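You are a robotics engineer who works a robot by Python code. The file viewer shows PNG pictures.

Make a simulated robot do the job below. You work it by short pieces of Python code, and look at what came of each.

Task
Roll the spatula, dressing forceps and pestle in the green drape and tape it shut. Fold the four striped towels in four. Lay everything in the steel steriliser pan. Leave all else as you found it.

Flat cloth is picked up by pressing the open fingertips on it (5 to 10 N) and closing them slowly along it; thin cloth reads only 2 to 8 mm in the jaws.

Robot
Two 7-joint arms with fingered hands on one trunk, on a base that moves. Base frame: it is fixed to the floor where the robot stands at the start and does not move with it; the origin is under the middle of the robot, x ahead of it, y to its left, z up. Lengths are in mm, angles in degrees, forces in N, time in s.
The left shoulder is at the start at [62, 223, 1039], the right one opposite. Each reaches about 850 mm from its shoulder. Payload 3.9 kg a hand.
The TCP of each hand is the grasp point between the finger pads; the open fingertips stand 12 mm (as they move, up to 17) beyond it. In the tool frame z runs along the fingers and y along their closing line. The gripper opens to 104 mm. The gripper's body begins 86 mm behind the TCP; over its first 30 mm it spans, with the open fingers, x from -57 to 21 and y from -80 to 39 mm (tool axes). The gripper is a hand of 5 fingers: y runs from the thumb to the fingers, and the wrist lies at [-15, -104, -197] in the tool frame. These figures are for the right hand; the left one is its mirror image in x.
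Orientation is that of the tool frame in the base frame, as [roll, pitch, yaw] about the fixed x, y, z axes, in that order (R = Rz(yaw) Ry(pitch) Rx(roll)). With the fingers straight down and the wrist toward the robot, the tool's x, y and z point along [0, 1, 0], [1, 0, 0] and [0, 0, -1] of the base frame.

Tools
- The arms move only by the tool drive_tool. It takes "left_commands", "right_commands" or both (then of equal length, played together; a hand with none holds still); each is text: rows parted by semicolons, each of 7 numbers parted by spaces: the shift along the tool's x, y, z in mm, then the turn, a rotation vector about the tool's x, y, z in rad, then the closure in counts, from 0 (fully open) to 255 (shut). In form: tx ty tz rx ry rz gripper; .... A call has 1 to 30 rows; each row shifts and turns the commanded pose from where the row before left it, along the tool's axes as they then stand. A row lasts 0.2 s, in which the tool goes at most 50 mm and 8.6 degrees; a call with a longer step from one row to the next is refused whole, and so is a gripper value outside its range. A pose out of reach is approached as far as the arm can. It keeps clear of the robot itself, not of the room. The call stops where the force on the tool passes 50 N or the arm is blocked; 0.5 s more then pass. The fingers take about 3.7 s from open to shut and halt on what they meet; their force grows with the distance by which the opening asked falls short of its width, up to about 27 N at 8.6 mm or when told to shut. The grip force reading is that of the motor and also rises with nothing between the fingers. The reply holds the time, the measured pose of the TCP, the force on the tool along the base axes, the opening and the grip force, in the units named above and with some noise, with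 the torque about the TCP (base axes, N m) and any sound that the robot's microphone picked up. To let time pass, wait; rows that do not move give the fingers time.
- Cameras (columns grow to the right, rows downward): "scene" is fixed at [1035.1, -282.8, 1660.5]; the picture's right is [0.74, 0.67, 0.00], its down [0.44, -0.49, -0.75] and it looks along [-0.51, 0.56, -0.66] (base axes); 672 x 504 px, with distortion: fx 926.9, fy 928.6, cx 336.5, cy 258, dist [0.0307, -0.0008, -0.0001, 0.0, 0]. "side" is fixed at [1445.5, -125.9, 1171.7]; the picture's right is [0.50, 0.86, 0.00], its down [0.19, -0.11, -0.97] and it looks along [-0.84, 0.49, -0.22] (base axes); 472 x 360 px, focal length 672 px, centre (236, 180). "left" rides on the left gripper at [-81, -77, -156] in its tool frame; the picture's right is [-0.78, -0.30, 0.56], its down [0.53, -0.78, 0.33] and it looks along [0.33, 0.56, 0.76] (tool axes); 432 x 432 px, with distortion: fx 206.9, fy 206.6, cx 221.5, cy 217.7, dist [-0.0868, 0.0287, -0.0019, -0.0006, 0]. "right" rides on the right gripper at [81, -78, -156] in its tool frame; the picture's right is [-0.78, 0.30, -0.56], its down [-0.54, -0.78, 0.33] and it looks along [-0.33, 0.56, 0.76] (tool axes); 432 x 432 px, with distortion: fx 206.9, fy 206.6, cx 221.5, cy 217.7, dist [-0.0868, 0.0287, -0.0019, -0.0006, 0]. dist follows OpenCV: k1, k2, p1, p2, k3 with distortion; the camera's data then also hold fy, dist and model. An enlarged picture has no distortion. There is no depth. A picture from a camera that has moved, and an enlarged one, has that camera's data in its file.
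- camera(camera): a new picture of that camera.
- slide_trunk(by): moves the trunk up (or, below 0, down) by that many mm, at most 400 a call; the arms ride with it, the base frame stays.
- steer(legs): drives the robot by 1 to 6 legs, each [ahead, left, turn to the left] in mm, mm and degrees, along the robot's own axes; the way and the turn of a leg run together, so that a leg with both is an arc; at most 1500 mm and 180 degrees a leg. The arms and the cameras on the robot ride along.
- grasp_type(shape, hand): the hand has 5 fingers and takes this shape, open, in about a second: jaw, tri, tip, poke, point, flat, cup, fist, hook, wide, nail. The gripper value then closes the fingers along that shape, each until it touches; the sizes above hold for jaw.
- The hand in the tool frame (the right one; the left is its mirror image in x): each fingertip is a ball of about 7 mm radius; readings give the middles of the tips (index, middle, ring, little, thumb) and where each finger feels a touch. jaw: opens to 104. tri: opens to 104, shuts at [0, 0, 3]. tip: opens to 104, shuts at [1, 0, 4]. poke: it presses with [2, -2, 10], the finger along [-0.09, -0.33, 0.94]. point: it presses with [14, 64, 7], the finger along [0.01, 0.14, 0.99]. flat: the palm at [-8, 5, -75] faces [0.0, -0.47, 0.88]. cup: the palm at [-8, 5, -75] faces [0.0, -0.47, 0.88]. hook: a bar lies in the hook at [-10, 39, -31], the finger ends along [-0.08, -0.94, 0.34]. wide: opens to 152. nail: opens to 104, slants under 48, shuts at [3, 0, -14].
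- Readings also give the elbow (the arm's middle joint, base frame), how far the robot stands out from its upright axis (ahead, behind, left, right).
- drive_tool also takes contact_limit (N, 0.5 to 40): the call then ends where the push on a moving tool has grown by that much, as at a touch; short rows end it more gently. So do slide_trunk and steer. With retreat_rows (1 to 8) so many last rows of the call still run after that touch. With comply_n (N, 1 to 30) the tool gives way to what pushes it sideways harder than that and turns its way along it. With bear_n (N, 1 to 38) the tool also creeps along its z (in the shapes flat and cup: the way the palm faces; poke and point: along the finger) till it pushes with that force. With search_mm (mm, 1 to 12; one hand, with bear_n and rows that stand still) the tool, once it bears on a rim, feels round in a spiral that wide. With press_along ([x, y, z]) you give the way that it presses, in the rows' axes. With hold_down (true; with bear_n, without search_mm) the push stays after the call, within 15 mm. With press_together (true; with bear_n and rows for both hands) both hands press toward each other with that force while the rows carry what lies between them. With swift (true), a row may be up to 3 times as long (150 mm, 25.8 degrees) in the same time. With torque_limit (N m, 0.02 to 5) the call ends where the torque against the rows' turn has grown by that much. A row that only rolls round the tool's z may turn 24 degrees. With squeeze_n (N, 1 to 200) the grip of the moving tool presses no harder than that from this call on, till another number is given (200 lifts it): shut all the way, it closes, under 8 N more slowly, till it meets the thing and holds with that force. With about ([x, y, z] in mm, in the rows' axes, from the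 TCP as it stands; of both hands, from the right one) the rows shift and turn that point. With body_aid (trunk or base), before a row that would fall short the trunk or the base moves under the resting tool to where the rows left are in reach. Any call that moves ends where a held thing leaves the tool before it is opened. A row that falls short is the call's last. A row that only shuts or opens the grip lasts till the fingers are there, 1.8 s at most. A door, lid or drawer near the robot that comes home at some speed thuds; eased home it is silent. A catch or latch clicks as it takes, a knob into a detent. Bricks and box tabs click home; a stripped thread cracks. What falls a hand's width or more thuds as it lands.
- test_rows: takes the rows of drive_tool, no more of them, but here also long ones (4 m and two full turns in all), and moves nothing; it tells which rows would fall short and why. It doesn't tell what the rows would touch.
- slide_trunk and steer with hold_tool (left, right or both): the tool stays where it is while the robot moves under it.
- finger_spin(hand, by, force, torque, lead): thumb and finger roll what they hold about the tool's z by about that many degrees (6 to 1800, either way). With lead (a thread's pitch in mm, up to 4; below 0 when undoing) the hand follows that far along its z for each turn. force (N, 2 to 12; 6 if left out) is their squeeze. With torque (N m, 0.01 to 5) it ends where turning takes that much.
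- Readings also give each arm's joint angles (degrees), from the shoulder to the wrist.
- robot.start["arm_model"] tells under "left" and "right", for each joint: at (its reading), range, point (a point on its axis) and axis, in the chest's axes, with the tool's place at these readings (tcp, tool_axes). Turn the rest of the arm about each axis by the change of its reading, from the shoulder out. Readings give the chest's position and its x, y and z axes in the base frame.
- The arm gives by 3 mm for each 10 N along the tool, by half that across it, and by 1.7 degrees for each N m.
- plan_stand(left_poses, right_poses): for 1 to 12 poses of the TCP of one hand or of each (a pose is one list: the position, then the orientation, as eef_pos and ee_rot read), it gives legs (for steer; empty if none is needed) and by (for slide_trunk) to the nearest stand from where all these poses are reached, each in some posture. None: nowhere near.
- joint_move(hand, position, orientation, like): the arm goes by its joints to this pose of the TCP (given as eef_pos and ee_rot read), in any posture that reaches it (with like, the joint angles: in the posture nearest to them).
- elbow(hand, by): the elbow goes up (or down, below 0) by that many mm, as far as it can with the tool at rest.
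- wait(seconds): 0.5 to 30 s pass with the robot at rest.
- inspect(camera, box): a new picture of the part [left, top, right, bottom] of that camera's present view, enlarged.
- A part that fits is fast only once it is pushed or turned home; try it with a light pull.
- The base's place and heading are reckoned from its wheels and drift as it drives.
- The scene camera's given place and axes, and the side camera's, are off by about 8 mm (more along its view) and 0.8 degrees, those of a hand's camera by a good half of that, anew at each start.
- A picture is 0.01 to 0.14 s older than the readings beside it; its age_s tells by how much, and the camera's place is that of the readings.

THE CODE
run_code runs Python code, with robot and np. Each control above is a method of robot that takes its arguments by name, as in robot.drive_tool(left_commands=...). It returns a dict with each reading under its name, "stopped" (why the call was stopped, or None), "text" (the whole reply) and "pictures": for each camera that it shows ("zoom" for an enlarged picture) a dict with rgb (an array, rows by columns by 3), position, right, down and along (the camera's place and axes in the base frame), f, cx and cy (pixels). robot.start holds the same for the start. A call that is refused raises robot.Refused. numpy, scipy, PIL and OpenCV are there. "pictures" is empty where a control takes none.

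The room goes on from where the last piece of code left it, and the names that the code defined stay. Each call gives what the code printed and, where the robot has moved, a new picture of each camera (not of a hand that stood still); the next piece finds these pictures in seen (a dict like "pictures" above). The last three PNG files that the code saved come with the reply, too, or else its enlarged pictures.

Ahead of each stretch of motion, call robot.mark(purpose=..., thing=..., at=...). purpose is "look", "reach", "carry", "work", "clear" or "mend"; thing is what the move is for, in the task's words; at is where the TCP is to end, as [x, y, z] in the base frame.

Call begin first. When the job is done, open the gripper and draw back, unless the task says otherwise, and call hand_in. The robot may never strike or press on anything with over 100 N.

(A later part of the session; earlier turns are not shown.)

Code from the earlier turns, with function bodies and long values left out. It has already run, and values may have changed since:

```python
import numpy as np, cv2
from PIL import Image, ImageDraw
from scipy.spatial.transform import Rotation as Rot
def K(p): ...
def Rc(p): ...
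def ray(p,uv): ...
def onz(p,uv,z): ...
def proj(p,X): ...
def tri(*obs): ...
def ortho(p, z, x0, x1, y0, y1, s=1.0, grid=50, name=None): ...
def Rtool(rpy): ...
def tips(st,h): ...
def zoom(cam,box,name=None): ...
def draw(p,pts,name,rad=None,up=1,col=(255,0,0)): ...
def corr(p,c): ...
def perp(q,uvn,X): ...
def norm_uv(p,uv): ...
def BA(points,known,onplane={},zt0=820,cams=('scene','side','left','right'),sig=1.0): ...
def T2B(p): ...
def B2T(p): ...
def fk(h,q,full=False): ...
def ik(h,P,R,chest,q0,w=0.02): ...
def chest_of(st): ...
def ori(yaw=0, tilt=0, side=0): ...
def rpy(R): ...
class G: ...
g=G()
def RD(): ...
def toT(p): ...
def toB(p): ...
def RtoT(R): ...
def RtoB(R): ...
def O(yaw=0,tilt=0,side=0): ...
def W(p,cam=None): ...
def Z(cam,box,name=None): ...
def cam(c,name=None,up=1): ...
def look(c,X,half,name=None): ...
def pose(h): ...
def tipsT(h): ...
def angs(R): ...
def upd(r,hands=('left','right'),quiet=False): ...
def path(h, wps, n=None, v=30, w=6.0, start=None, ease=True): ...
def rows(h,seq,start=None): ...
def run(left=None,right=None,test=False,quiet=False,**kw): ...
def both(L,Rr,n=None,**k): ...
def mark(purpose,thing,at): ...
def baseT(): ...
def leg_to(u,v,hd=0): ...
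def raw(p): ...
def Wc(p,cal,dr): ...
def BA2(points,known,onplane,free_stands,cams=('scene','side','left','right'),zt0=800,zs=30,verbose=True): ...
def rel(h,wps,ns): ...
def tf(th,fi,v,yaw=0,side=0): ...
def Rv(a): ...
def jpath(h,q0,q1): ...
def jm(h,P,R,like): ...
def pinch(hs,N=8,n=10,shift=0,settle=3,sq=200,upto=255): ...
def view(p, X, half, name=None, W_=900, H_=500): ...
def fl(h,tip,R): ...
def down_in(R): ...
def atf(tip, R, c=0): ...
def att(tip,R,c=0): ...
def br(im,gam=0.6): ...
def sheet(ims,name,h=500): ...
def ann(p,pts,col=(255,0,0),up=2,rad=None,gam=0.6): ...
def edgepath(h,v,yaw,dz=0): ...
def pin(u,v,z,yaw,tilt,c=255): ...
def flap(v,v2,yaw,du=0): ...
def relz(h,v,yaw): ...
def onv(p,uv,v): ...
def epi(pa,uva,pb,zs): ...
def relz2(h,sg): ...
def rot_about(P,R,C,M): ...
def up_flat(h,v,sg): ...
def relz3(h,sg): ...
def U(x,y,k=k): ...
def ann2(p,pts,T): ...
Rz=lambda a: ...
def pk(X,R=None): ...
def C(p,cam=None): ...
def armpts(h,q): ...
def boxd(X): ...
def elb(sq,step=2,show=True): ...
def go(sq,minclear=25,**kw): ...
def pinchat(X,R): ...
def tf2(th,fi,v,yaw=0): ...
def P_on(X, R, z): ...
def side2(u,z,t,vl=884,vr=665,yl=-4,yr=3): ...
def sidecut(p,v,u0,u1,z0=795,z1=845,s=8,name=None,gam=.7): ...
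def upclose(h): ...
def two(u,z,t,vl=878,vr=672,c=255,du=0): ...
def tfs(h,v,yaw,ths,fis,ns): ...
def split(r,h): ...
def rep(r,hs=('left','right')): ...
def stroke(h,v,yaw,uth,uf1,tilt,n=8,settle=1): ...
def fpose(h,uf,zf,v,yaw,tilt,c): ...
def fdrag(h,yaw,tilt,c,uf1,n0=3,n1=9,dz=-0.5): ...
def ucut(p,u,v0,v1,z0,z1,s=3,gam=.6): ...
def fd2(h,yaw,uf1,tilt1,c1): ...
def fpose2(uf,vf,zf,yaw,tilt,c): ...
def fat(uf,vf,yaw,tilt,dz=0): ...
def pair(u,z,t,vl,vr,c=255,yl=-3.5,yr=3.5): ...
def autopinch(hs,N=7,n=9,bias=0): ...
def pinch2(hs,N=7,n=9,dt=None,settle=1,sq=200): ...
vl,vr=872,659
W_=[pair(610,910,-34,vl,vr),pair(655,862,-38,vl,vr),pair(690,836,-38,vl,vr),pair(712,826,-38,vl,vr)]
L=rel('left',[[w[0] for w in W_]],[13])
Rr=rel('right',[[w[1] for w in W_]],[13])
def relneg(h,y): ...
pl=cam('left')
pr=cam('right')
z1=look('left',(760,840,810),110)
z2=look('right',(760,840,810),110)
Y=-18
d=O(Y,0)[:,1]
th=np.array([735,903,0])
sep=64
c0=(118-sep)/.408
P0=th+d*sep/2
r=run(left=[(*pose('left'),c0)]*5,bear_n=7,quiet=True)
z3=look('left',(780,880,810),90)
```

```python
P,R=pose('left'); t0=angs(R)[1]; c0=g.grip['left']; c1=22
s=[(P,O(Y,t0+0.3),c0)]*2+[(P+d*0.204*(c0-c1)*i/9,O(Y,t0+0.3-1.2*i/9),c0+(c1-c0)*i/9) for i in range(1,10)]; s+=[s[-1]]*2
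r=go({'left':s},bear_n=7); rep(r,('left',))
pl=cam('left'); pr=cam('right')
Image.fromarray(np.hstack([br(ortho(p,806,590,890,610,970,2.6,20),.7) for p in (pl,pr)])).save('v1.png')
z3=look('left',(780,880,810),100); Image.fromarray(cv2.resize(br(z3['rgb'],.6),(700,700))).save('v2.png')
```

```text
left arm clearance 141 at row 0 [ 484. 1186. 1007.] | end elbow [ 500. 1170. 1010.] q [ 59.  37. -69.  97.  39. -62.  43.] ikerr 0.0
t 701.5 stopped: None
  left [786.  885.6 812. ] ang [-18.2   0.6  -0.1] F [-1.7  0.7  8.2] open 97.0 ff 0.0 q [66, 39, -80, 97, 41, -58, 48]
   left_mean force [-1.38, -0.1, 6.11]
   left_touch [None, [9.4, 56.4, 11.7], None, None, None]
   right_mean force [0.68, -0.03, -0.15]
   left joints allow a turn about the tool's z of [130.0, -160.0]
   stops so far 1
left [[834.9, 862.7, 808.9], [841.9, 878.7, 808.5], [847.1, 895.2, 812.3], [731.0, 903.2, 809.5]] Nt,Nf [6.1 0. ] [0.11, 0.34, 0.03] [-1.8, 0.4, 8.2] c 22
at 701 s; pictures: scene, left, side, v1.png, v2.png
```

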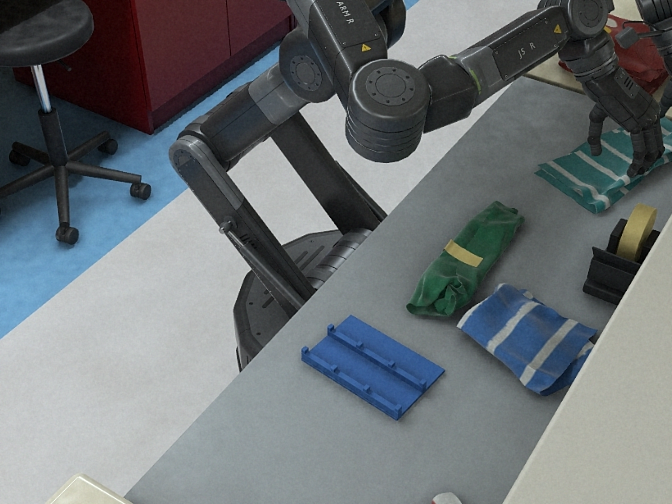

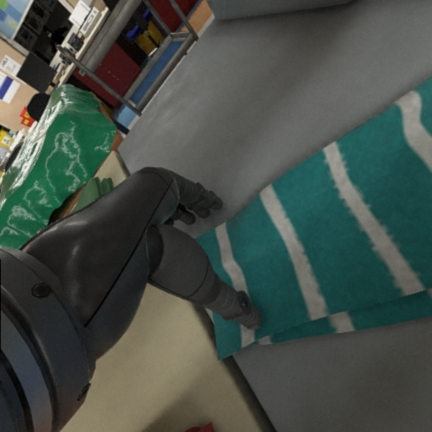

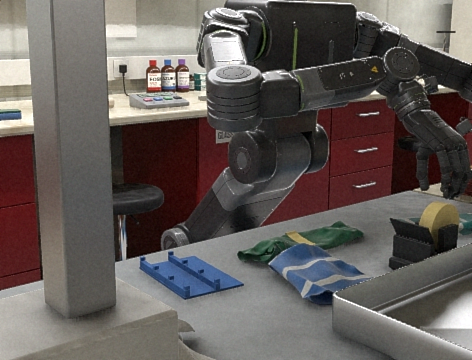

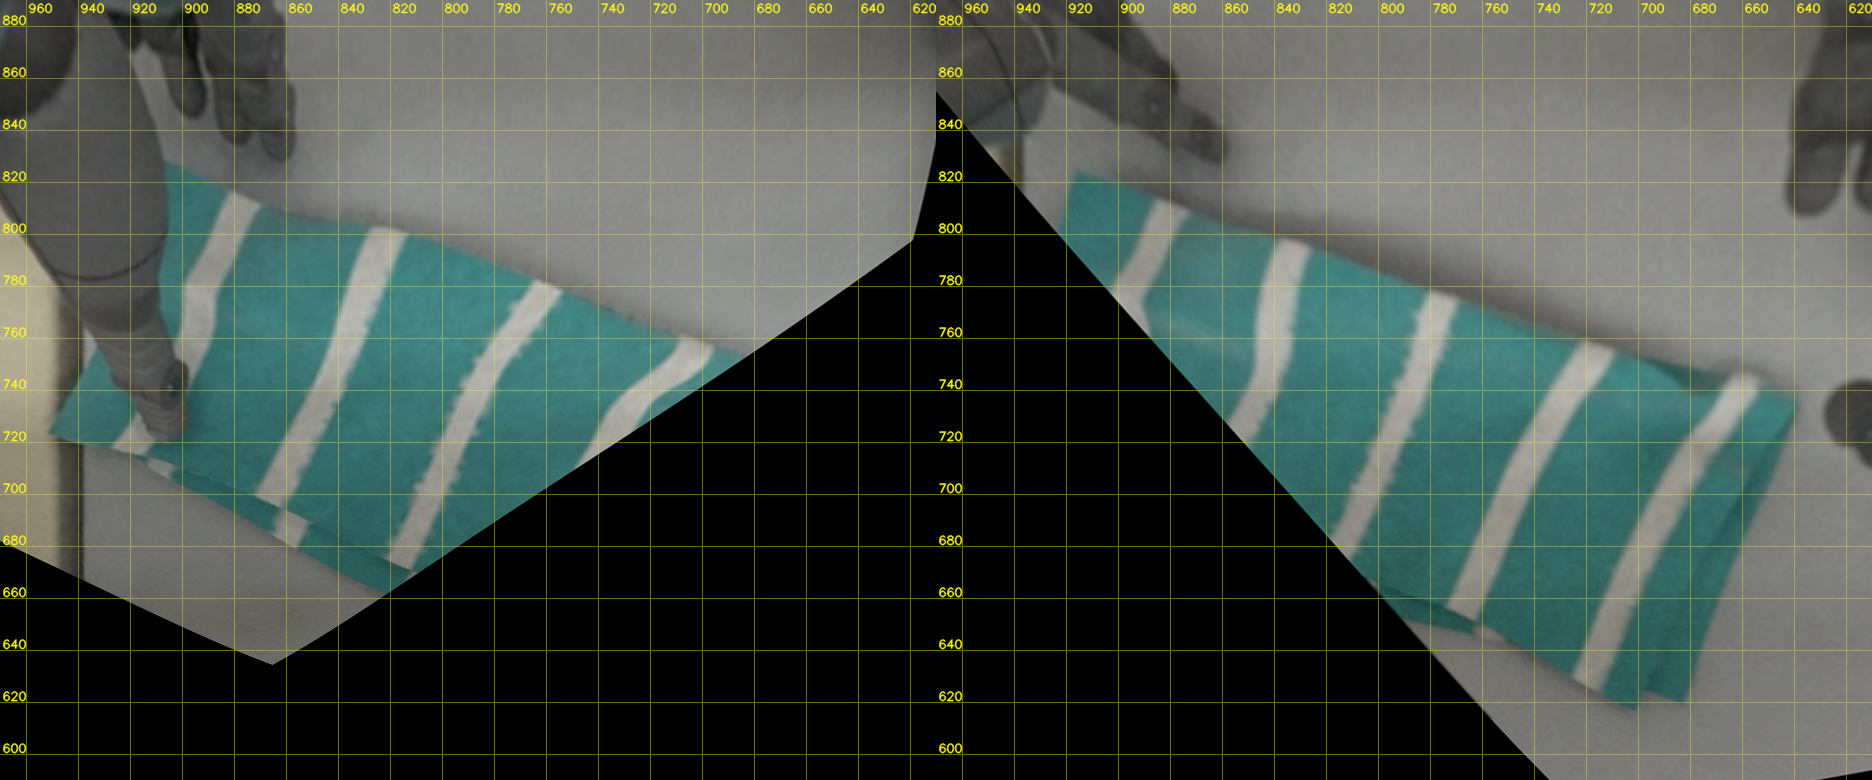

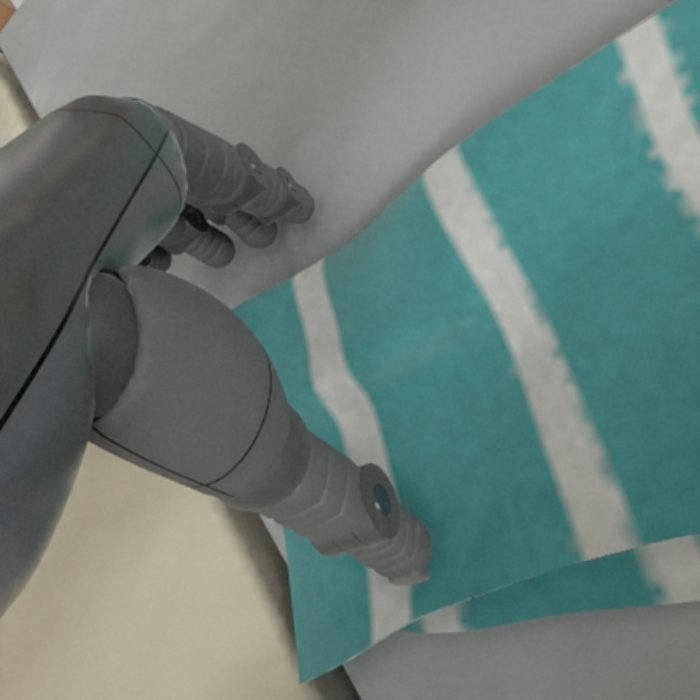

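```python
def unit(y): return np.array([np.cos(np.radians(y)),np.sin(np.radians(y)),0])
def rot(ax,deg): return Rot.from_rotvec(np.radians(deg)*np.array(ax,float)).as_matrix()
def duo(cx,z,phi,th=0,c=255,half=42,tl=0.4,tr=-0.4,sh=0):
    a=unit(phi); n=unit(phi-90); X=np.array([cx[0],cx[1],z]); Rt=rot(n,th)
    return (X+n*half+a*sh,Rt@O(phi-180,tl),c),(X-n*half-a*sh,Rt@rot(a,-7)@O(phi,tr),c)
mark('reach','teal striped towel',(724,795,850))
cx=(724,794.5); phi=70
Pl,Rl=pose('left')
w1=duo(cx,885,phi,0,142,58,sh=75); w2=duo(cx,855,phi,0,142,48); w3=duo(cx,838,phi,0,142,42)
L=rel('left',[[(Pl+[0,0,30],Rl,40),((800,880,880),O(-60,1),100),w1[0],w2[0],w3[0]]],[24])
Rr=rel('right',[[((700,675,892),O(30,0),145),w1[1],w2[1],w3[1]]],[24])
r=go({'left':L,'right':Rr})
z1=look('scene',(724,795,880),170); z2=look('side',(724,795,900),170)
Image.fromarray(np.hstack([cv2.resize(br(z['rgb'],.6),(900,675)) for z in (z1,z2)])).save('v1.png')
Image.fromarray(np.hstack([br(ortho(cam(h),806,590,890,610,970,2.6,20),.7) for h in ('left','right')])).save('v2.png')
print(tipsT('left').round(),tipsT('right').round())
```

```text
left arm clearance 151 at row 0 [ 503. 1172. 1017.] | end elbow [ 571. 1056. 1045.] q [ 71.  15. -71.  59. 102. -77. -74.] ikerr 0.0
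right arm clearance 146 at row 23 [ 543.  429. 1012.] | end elbow [ 543.  429. 1012.] q [ 64.  23. -77. 102.  55. -60.   4.] ikerr 0.0
t 706.8 stopped: None
  left [764.1 780.6 834.7] ang [-110.     0.4    0.2] F [ 0.2 -0.   0.4] open 47.0 ff 0.1 q [72, 16, -74, 60, 104, -76, -74]
  right [684.5 808.9 837.6] ang [69.9 -0.5 -7. ] F [0.8 0.1 0. ] open 45.5 ff 0.1 q [70, 24, -84, 103, 57, -55, 9]
   left joints allow a turn about the tool's z of [40.0, -90.0]
   right joints allow a turn about the tool's z of [90.0, -90.0]
   stops so far 1
[[748. 755. 831.]
 [764. 748. 831.]
 [779. 742. 835.]
 [794. 735. 847.]
 [775. 810. 831.]] [[690. 839. 833.]
 [705. 833. 835.]
 [721. 827. 840.]
 [734. 825. 855.]
 [674. 779. 835.]]
at 707 s; pictures: scene, right, left, side, v1.png, v2.png
```

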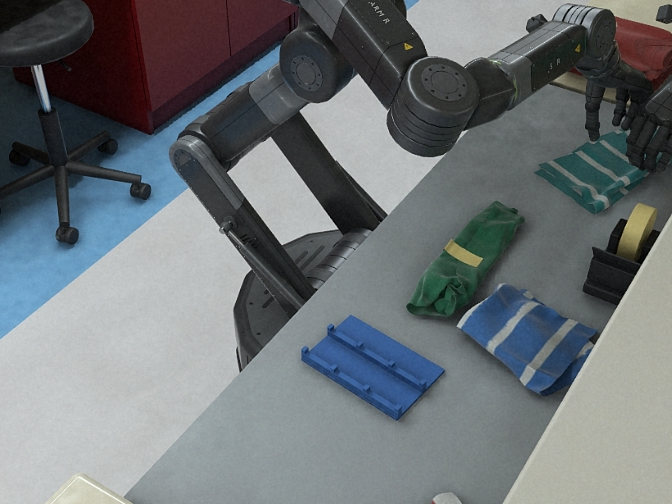

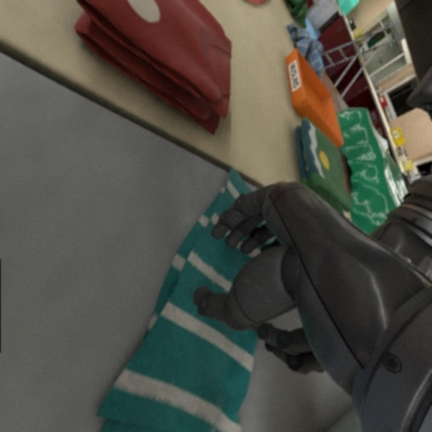

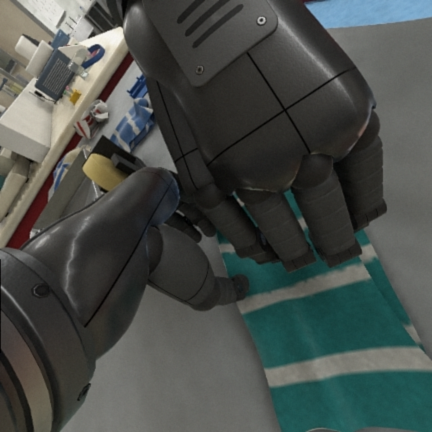

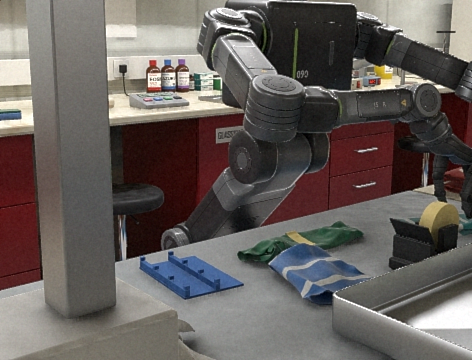

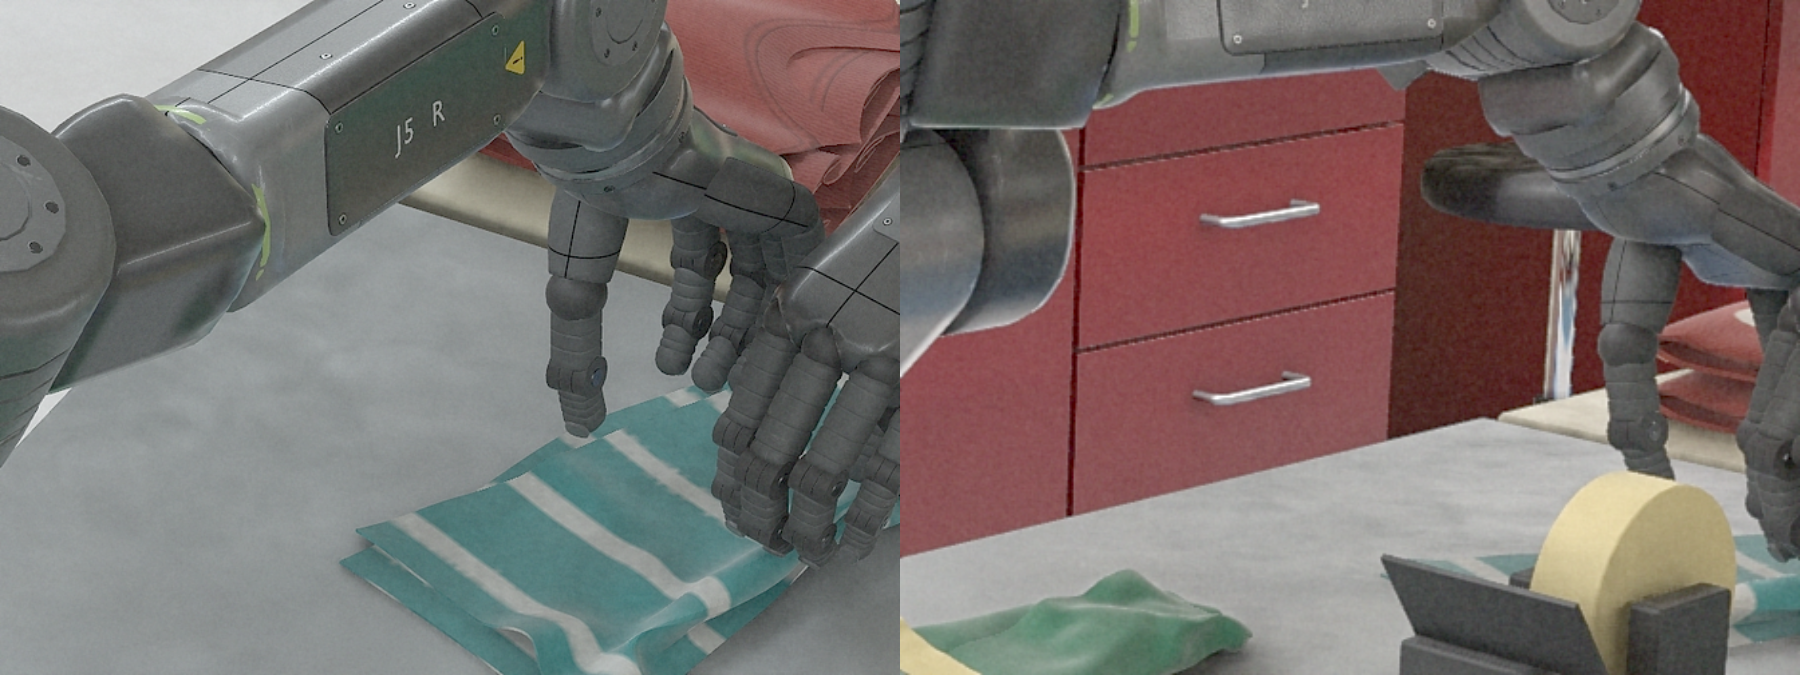

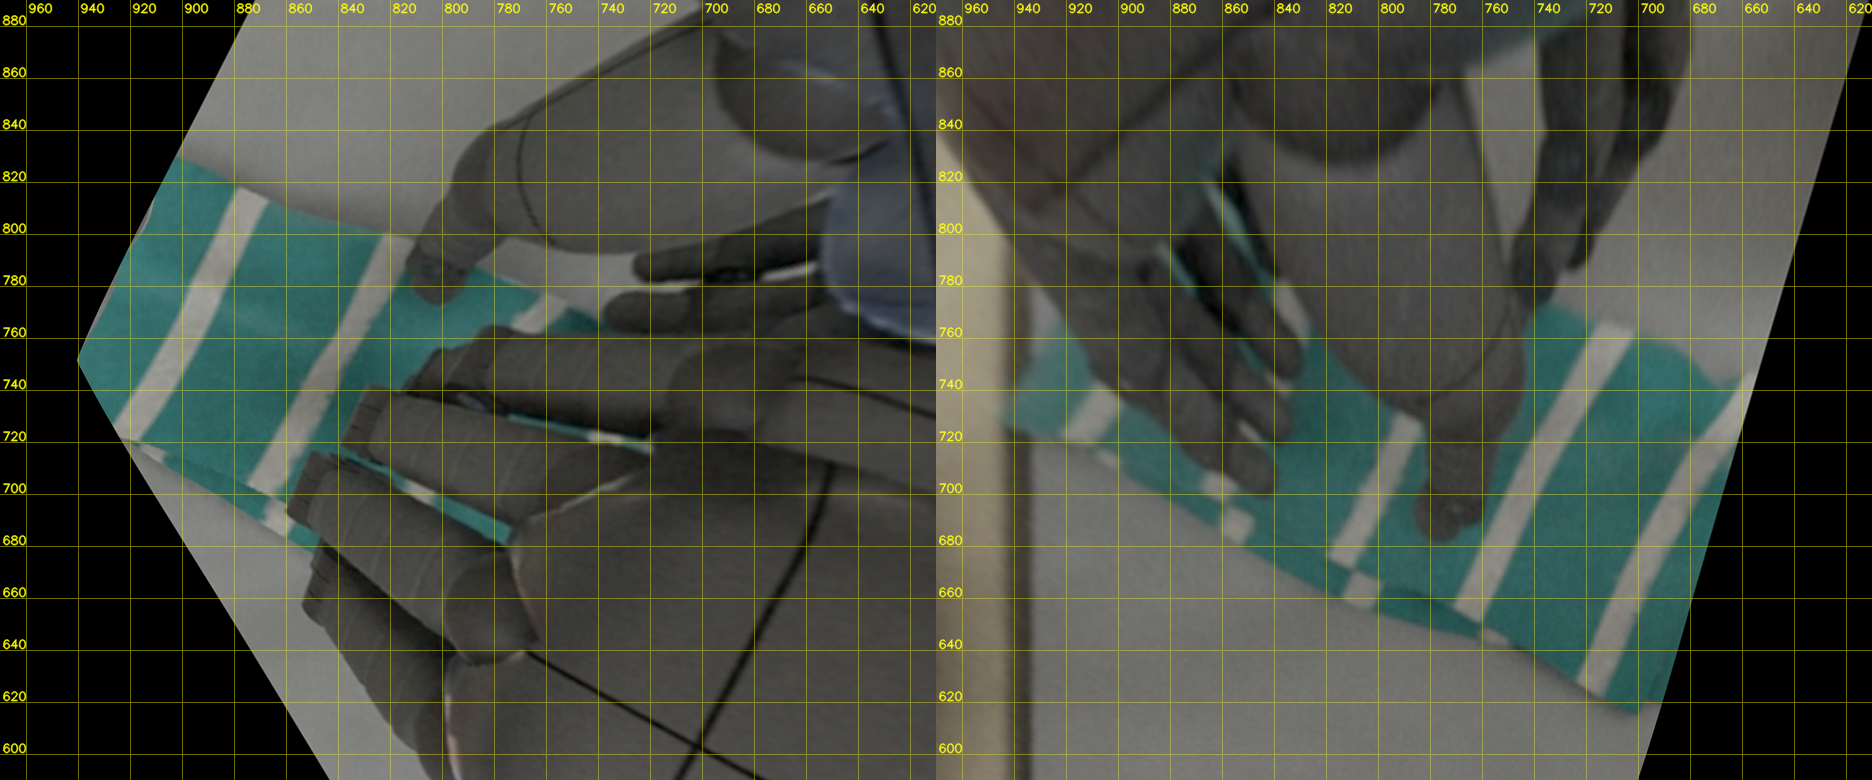

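```python
P,R=pose('right'); print(np.abs(O(*angs(R))-R).max())
mark('work','teal striped towel',(727,794,813))
cx=(727,793.5)
w=duo(cx,817,phi,0,142,41.5,tl=0.5,tr=0)
r=go({'left':rel('left',[[(w[0][0]+[0,0,2],w[0][1],142)]],[5]),'right':rel('right',[[w[1]]],[5])},quiet=True)
r=autopinch(('left','right'),8)
Image.fromarray(np.hstack([br(ortho(cam(h),806,590,890,610,970,2.6,20),.7) for h in ('left','right')])).save('v2.png')
```

```text
3.3306690738754696e-16
left arm clearance 165 at row 4 [ 816.  874. 1015.] | end elbow [ 571. 1050. 1035.] q [ 70.  14. -71.  57. 101. -77. -76.] ikerr 0.0
right arm clearance 127 at row 4 [536. 430. 993.] | end elbow [536. 430. 993.] q [ 60.  23. -75. 101.  53. -59.   2.] ikerr 0.0
left [[749.9, 752.8, 810.9], [766.2, 746.6, 811.7], [781.4, 740.6, 815.2], [776.9, 807.7, 811.8]] Nt,Nf [ 7.7 -1.7] [0.28, -0.08, 0.03] [-1.1, 0.8, 9.7] c 142
right [[693.5, 838.4, 810.5], [708.6, 832.0, 812.0], [725.1, 826.4, 817.1], [678.0, 778.5, 811.1]] Nt,Nf [4.3 2.2] [-0.05, 0.12, 0.05] [0.1, -0.6, 7.9] c 142
dt {'left': -0.8450985615343632, 'right': -0.18879861481086835}
t 714.7 stopped: None
  left [765.8 777.7 814. ] ang [-109.9   -0.     0.2] F [ 0.2 -1.1  8.6] open 7.6 ff 26.9 q [72, 14, -76, 56, 104, -74, -76]
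  right [689.2 808.9 814.1] ang [70.1  0.3 -7. ] F [0. 0. 9.] open 5.2 ff 27.0 q [68, 24, -85, 100, 56, -52, 7]
   left_mean force [-0.6, -0.27, 7.75]
   right_mean force [1.09, 0.41, 8.09]
   left joints allow a turn about the tool's z of [30.0, -90.0]
   right joints allow a turn about the tool's z of [100.0, -80.0]
   stops so far 1
[[[-8.3, 11.5, 4.3], [10.7, 11.7, 2.9], [27.5, 7.1, -0.2], [42.9, 8.6, -12.1], [-3.2, -1.5, 0.3]], [[3.7, 11.0, 4.0], [-11.6, 10.3, 2.8], [-28.4, 6.2, 0.8], [-42.2, 7.8, -12.7], [-1.4, 0.6, -0.9]]]
at 715 s; pictures: scene, right, left, side, v2.png
```

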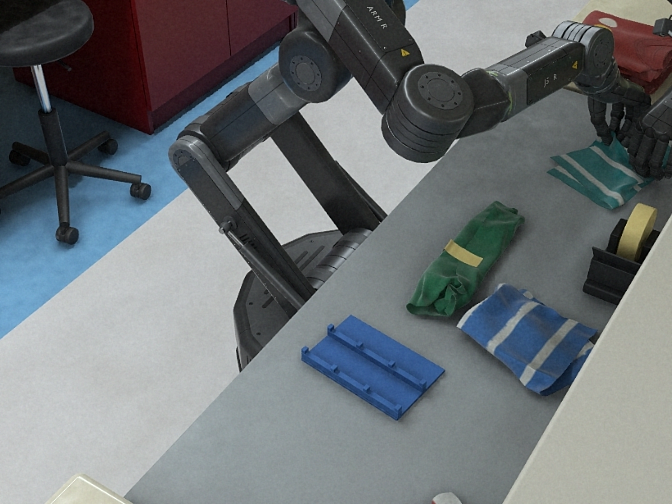

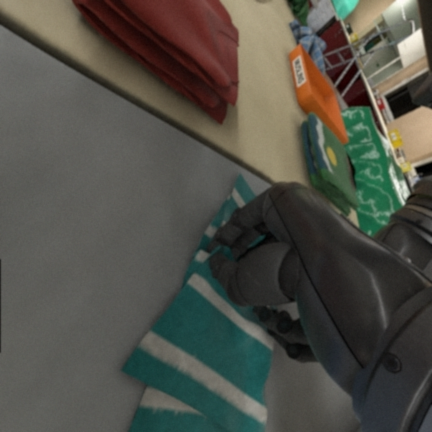

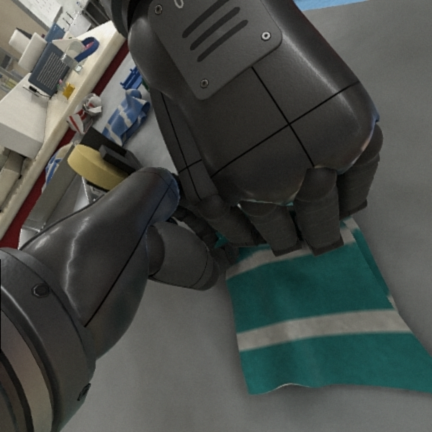

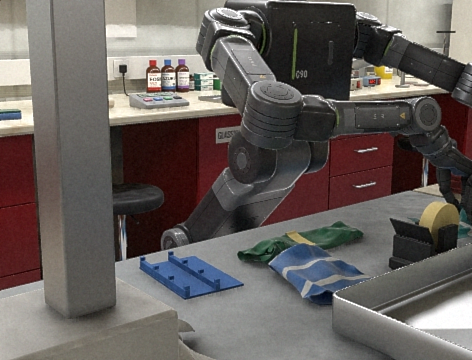

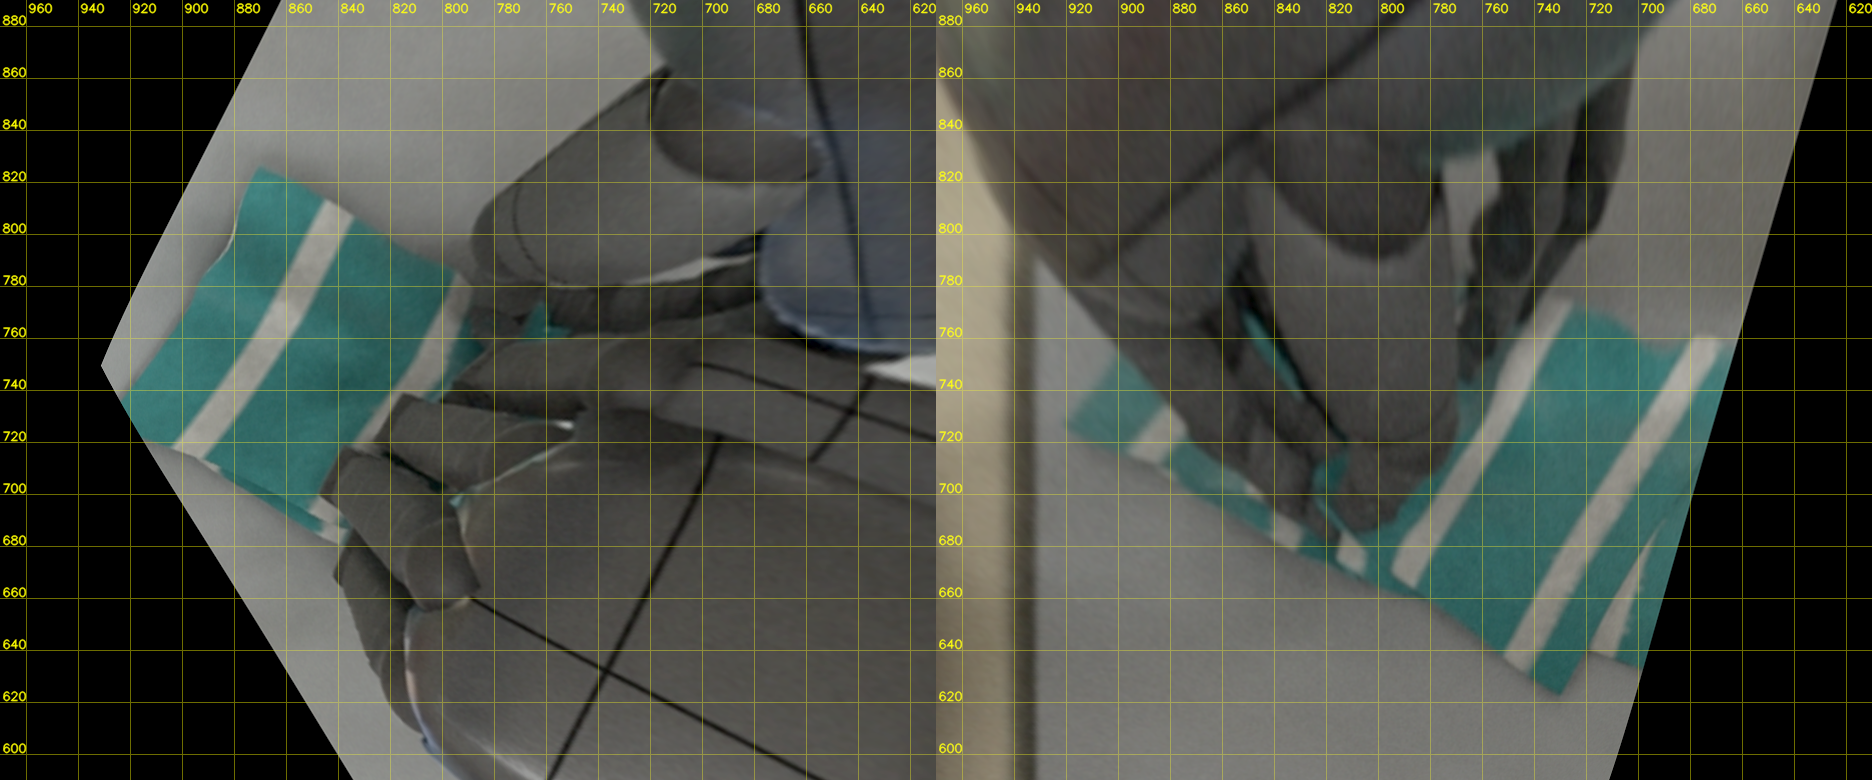

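```python
mark('work','teal striped towel',(735,870,945))
def dseq(ws,n): return {'left':rel('left',[[w[0] for w in ws]],[n]),'right':rel('right',[[w[1] for w in ws]],[n])}
ws=[duo((727,794),850,70,0,255,41.5,0,0),duo((730,825),920,78,8,255,41.5,0,0),duo((732,872),950,88,32,255,41.5,0,0)]
r=go(dseq(ws,15))
z1=look('scene',(700,860,880),150); z2=look('right',(700,880,890),130); z3=look('side',(700,860,880),150)
Image.fromarray(np.hstack([cv2.resize(br(z1['rgb'],.6),(720,540)),cv2.resize(br(z2['rgb'],.6),(540,540)),cv2.resize(br(z3['rgb'],.6),(640,540))])).save('v1.png')
```

```text
left arm clearance 168 at row 0 [ 815.  871. 1018.] | end elbow [ 584. 1079. 1177.] q [ 97.  20. -94.  72.  98. -85. -41.] ikerr 0.0
right arm clearance 107 at row 14 [522. 434. 973.] | end elbow [522. 434. 973.] q [ 55.  22. -57.  99.  84. -45. -34.] ikerr 0.0
t 718.2 stopped: None
  left [774.  870.8 946.2] ang [-92.3 -32.6   0.1] F [-1.6 -0.   0.2] open 1.1 ff 26.4 q [92, 20, -85, 72, 90, -90, -40]
  right [691.3 873.3 944.6] ang [87.5 31.8 -6.7] F [2.5 0.4 1.3] open 2.8 ff 27.1 q [64, 26, -70, 100, 91, -34, -33]
   left joints allow a turn about the tool's z of [50.0, -90.0]
   right joints allow a turn about the tool's z of [10.0, -80.0]
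   stops so far 1
at 718 s; pictures: scene, right, left, side, v1.png
```

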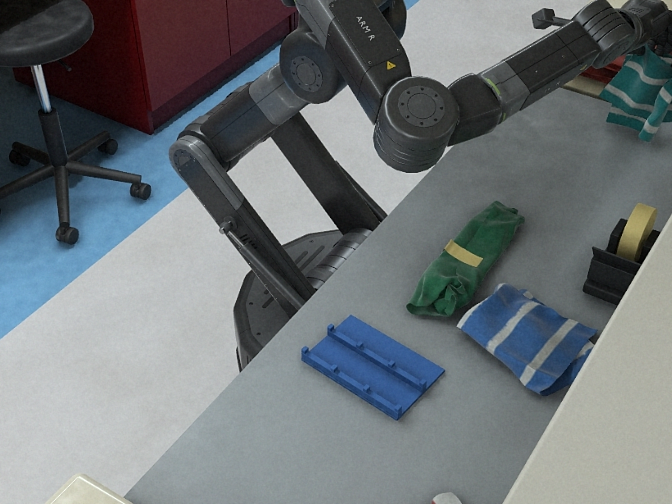

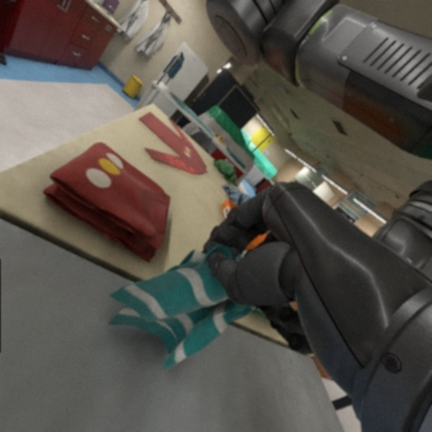

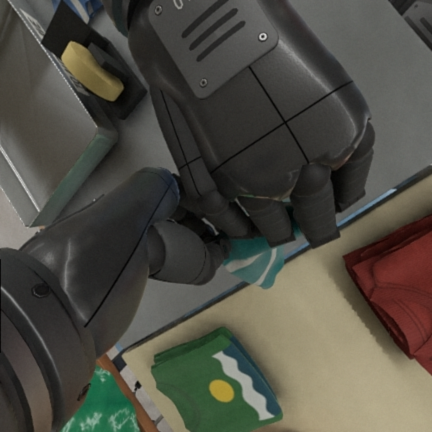

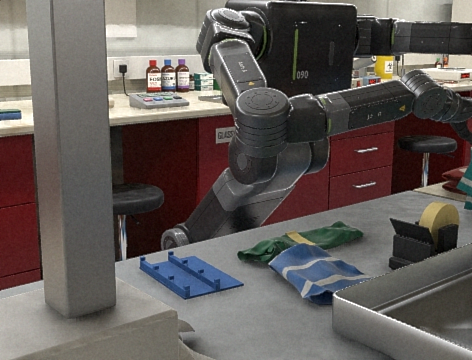

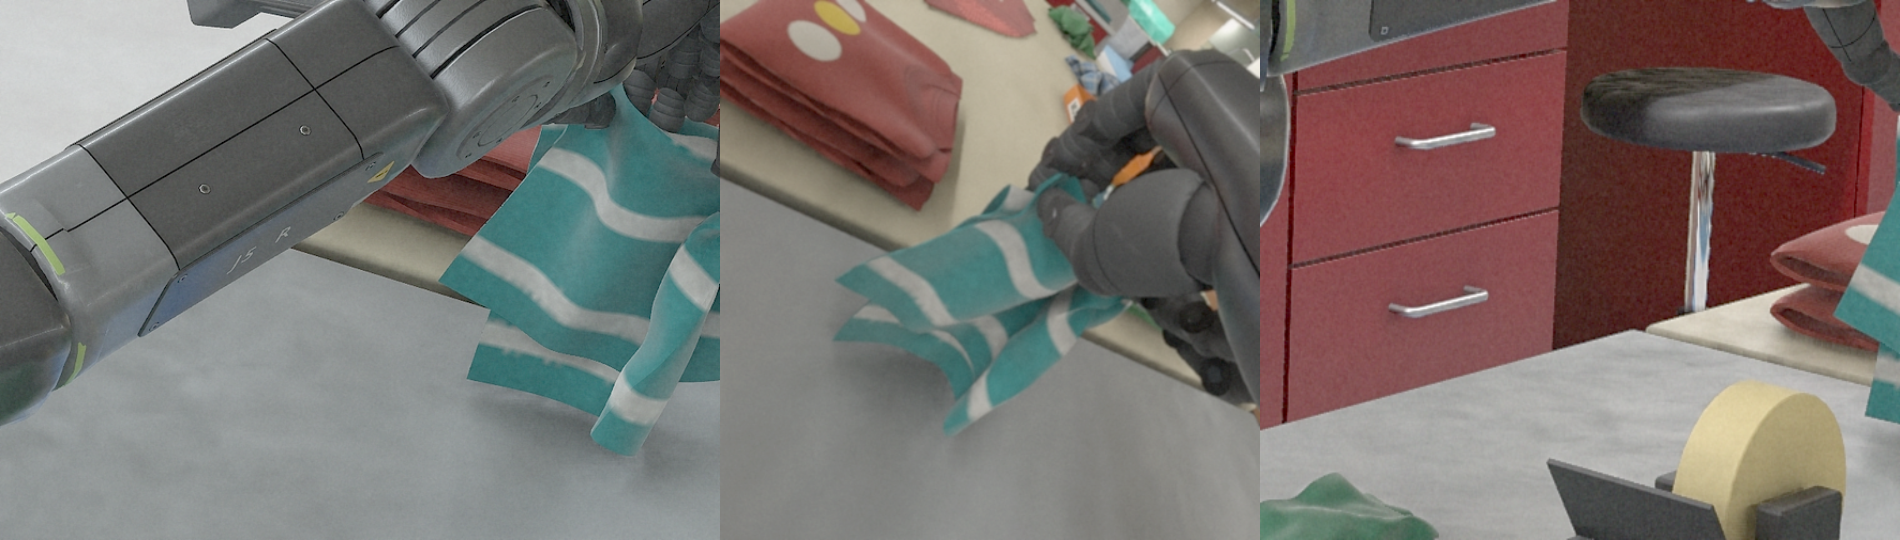

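```python
mark('work','teal striped towel',(730,738,830))
ws=[duo((731,v),z,88,th,255,41,0,0) for v,z,th in ((838,918,34),(797,878,34),(762,846,33),(738,831,32))]
r=go(dseq(ws,15))
z1=look('scene',(720,790,815),130); z2=look('left',(720,820,810),130)
Image.fromarray(np.hstack([cv2.resize(br(z1['rgb'],.6),(800,600)),cv2.resize(br(z2['rgb'],.6),(600,600))])).save('v1.png')
```

```text
left arm clearance 204 at row 14 [ 786.  720. 1054.] | end elbow [ 592.  950. 1089.] q [ 81.  -3. -88.  50.  83. -80. -39.] ikerr 0.0
right arm clearance 48 at row 10 [434. 403. 904.] | end elbow [417. 392. 899.] q [ 29.  29. -34.  95.  95. -58. -67.] ikerr 0.0
t 721.8 stopped: None
  left [772.5 735.2 831.6] ang [-91.7 -32.3   0.1] F [-1.3  0.1  0.4] open 1.1 ff 27.0 q [82, -3, -89, 50, 83, -80, -39]
  right [690.7 738.  831.2] ang [88.4 32.  -7. ] F [2.3 0.7 1.4] open 2.8 ff 26.6 q [43, 40, -58, 95, 113, -42, -73]
   left joints allow a turn about the tool's z of [20.0, -90.0]
   right joints allow a turn about the tool's z of [20.0, -90.0]
   stops so far 1
at 722 s; pictures: scene, right, left, side, v1.png
```

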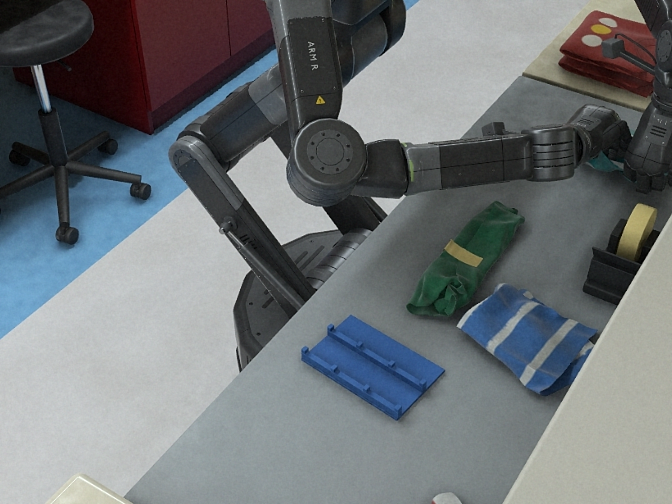

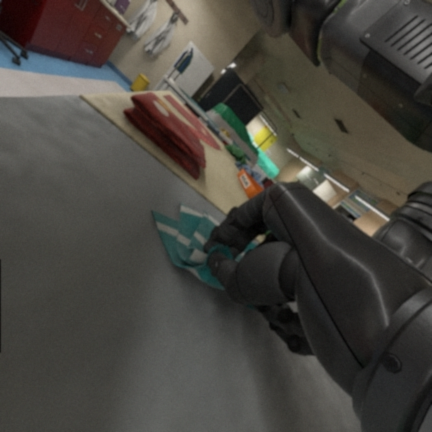

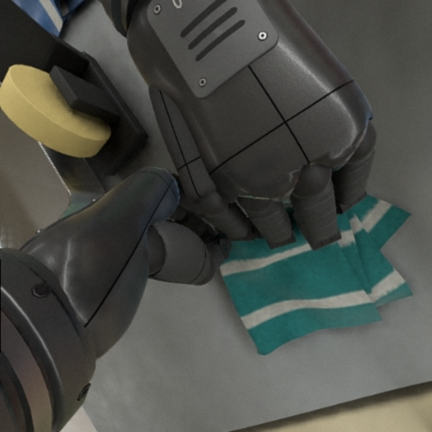

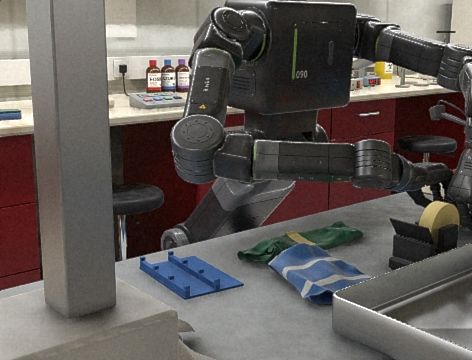

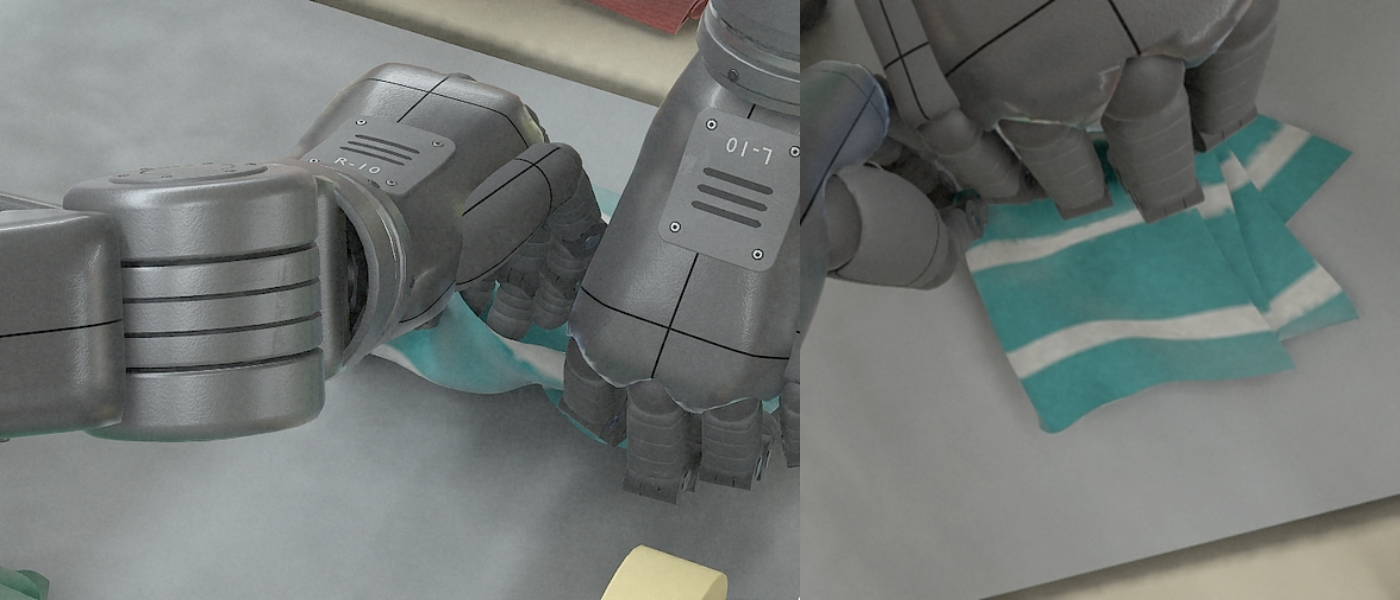

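```python
mark('clear','teal striped towel',(720,760,910))
w1=duo((731,737),833,88,30,222,41,0,0); w2=duo((731,729),837,88,22,190,42,0,0); w3=duo((731,722),862,88,12,175,46,0,0); w4=duo((731,730),895,88,3,165,56,0,0,sh=20)
L=rel('left',[w1[0],w2[0],w3[0],[w4[0],((790,850,920),O(-60,0),130),((770,880,920),O(-30,0),100)]],[3,3,3,16])
Rr=rel('right',[w1[1],w2[1],w3[1],[w4[1],((660,650,925),O(50,0),130),((660,640,925),O(20,0),110)]],[3,3,3,16])
r=go({'left':L,'right':Rr})
z1=look('scene',(720,790,815),130); z2=look('left',(720,790,810),130); z3=look('right',(720,790,810),130)
Image.fromarray(np.hstack([cv2.resize(br(z1['rgb'],.6),(720,540)),cv2.resize(br(z2['rgb'],.6),(540,540)),cv2.resize(br(z3['rgb'],.6),(540,540))])).save('v1.png')
Image.fromarray(np.hstack([br(ortho(z,808,610,830,690,900,2.9,20),.7) for z in (z1,z2,z3)])).save('v2.png')
```

```text
left arm clearance 205 at row 0 [ 787.  721. 1055.] | end elbow [ 516. 1194. 1089.] q [ 76.  43. -75. 104.  60. -64.  33.] ikerr 0.0
right arm clearance 54 at row 0 [420. 390. 903.] | end elbow [ 490.  297. 1112.] q [ 82.  51. -84. 130.  50. -74.  63.] ikerr 0.0
t 727.3 stopped: None
  left [770.  881.3 918.5] ang [-30.1   0.3  -0.5] F [ 0.2 -0.3  0.1] open 63.7 ff 0.0 q [78, 43, -77, 104, 60, -63, 33]
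  right [658.7 642.  925.5] ang [19.6 -0.   0.1] F [0.4 0.  0.1] open 57.3 ff 0.1 q [70, 50, -71, 131, 48, -80, 58]
   left joints allow a turn about the tool's z of [170.0, -160.0]
   right joints allow a turn about the tool's z of [110.0, -220.0]
   stops so far 1
at 728 s; pictures: scene, right, left, side, v1.png, v2.png
```

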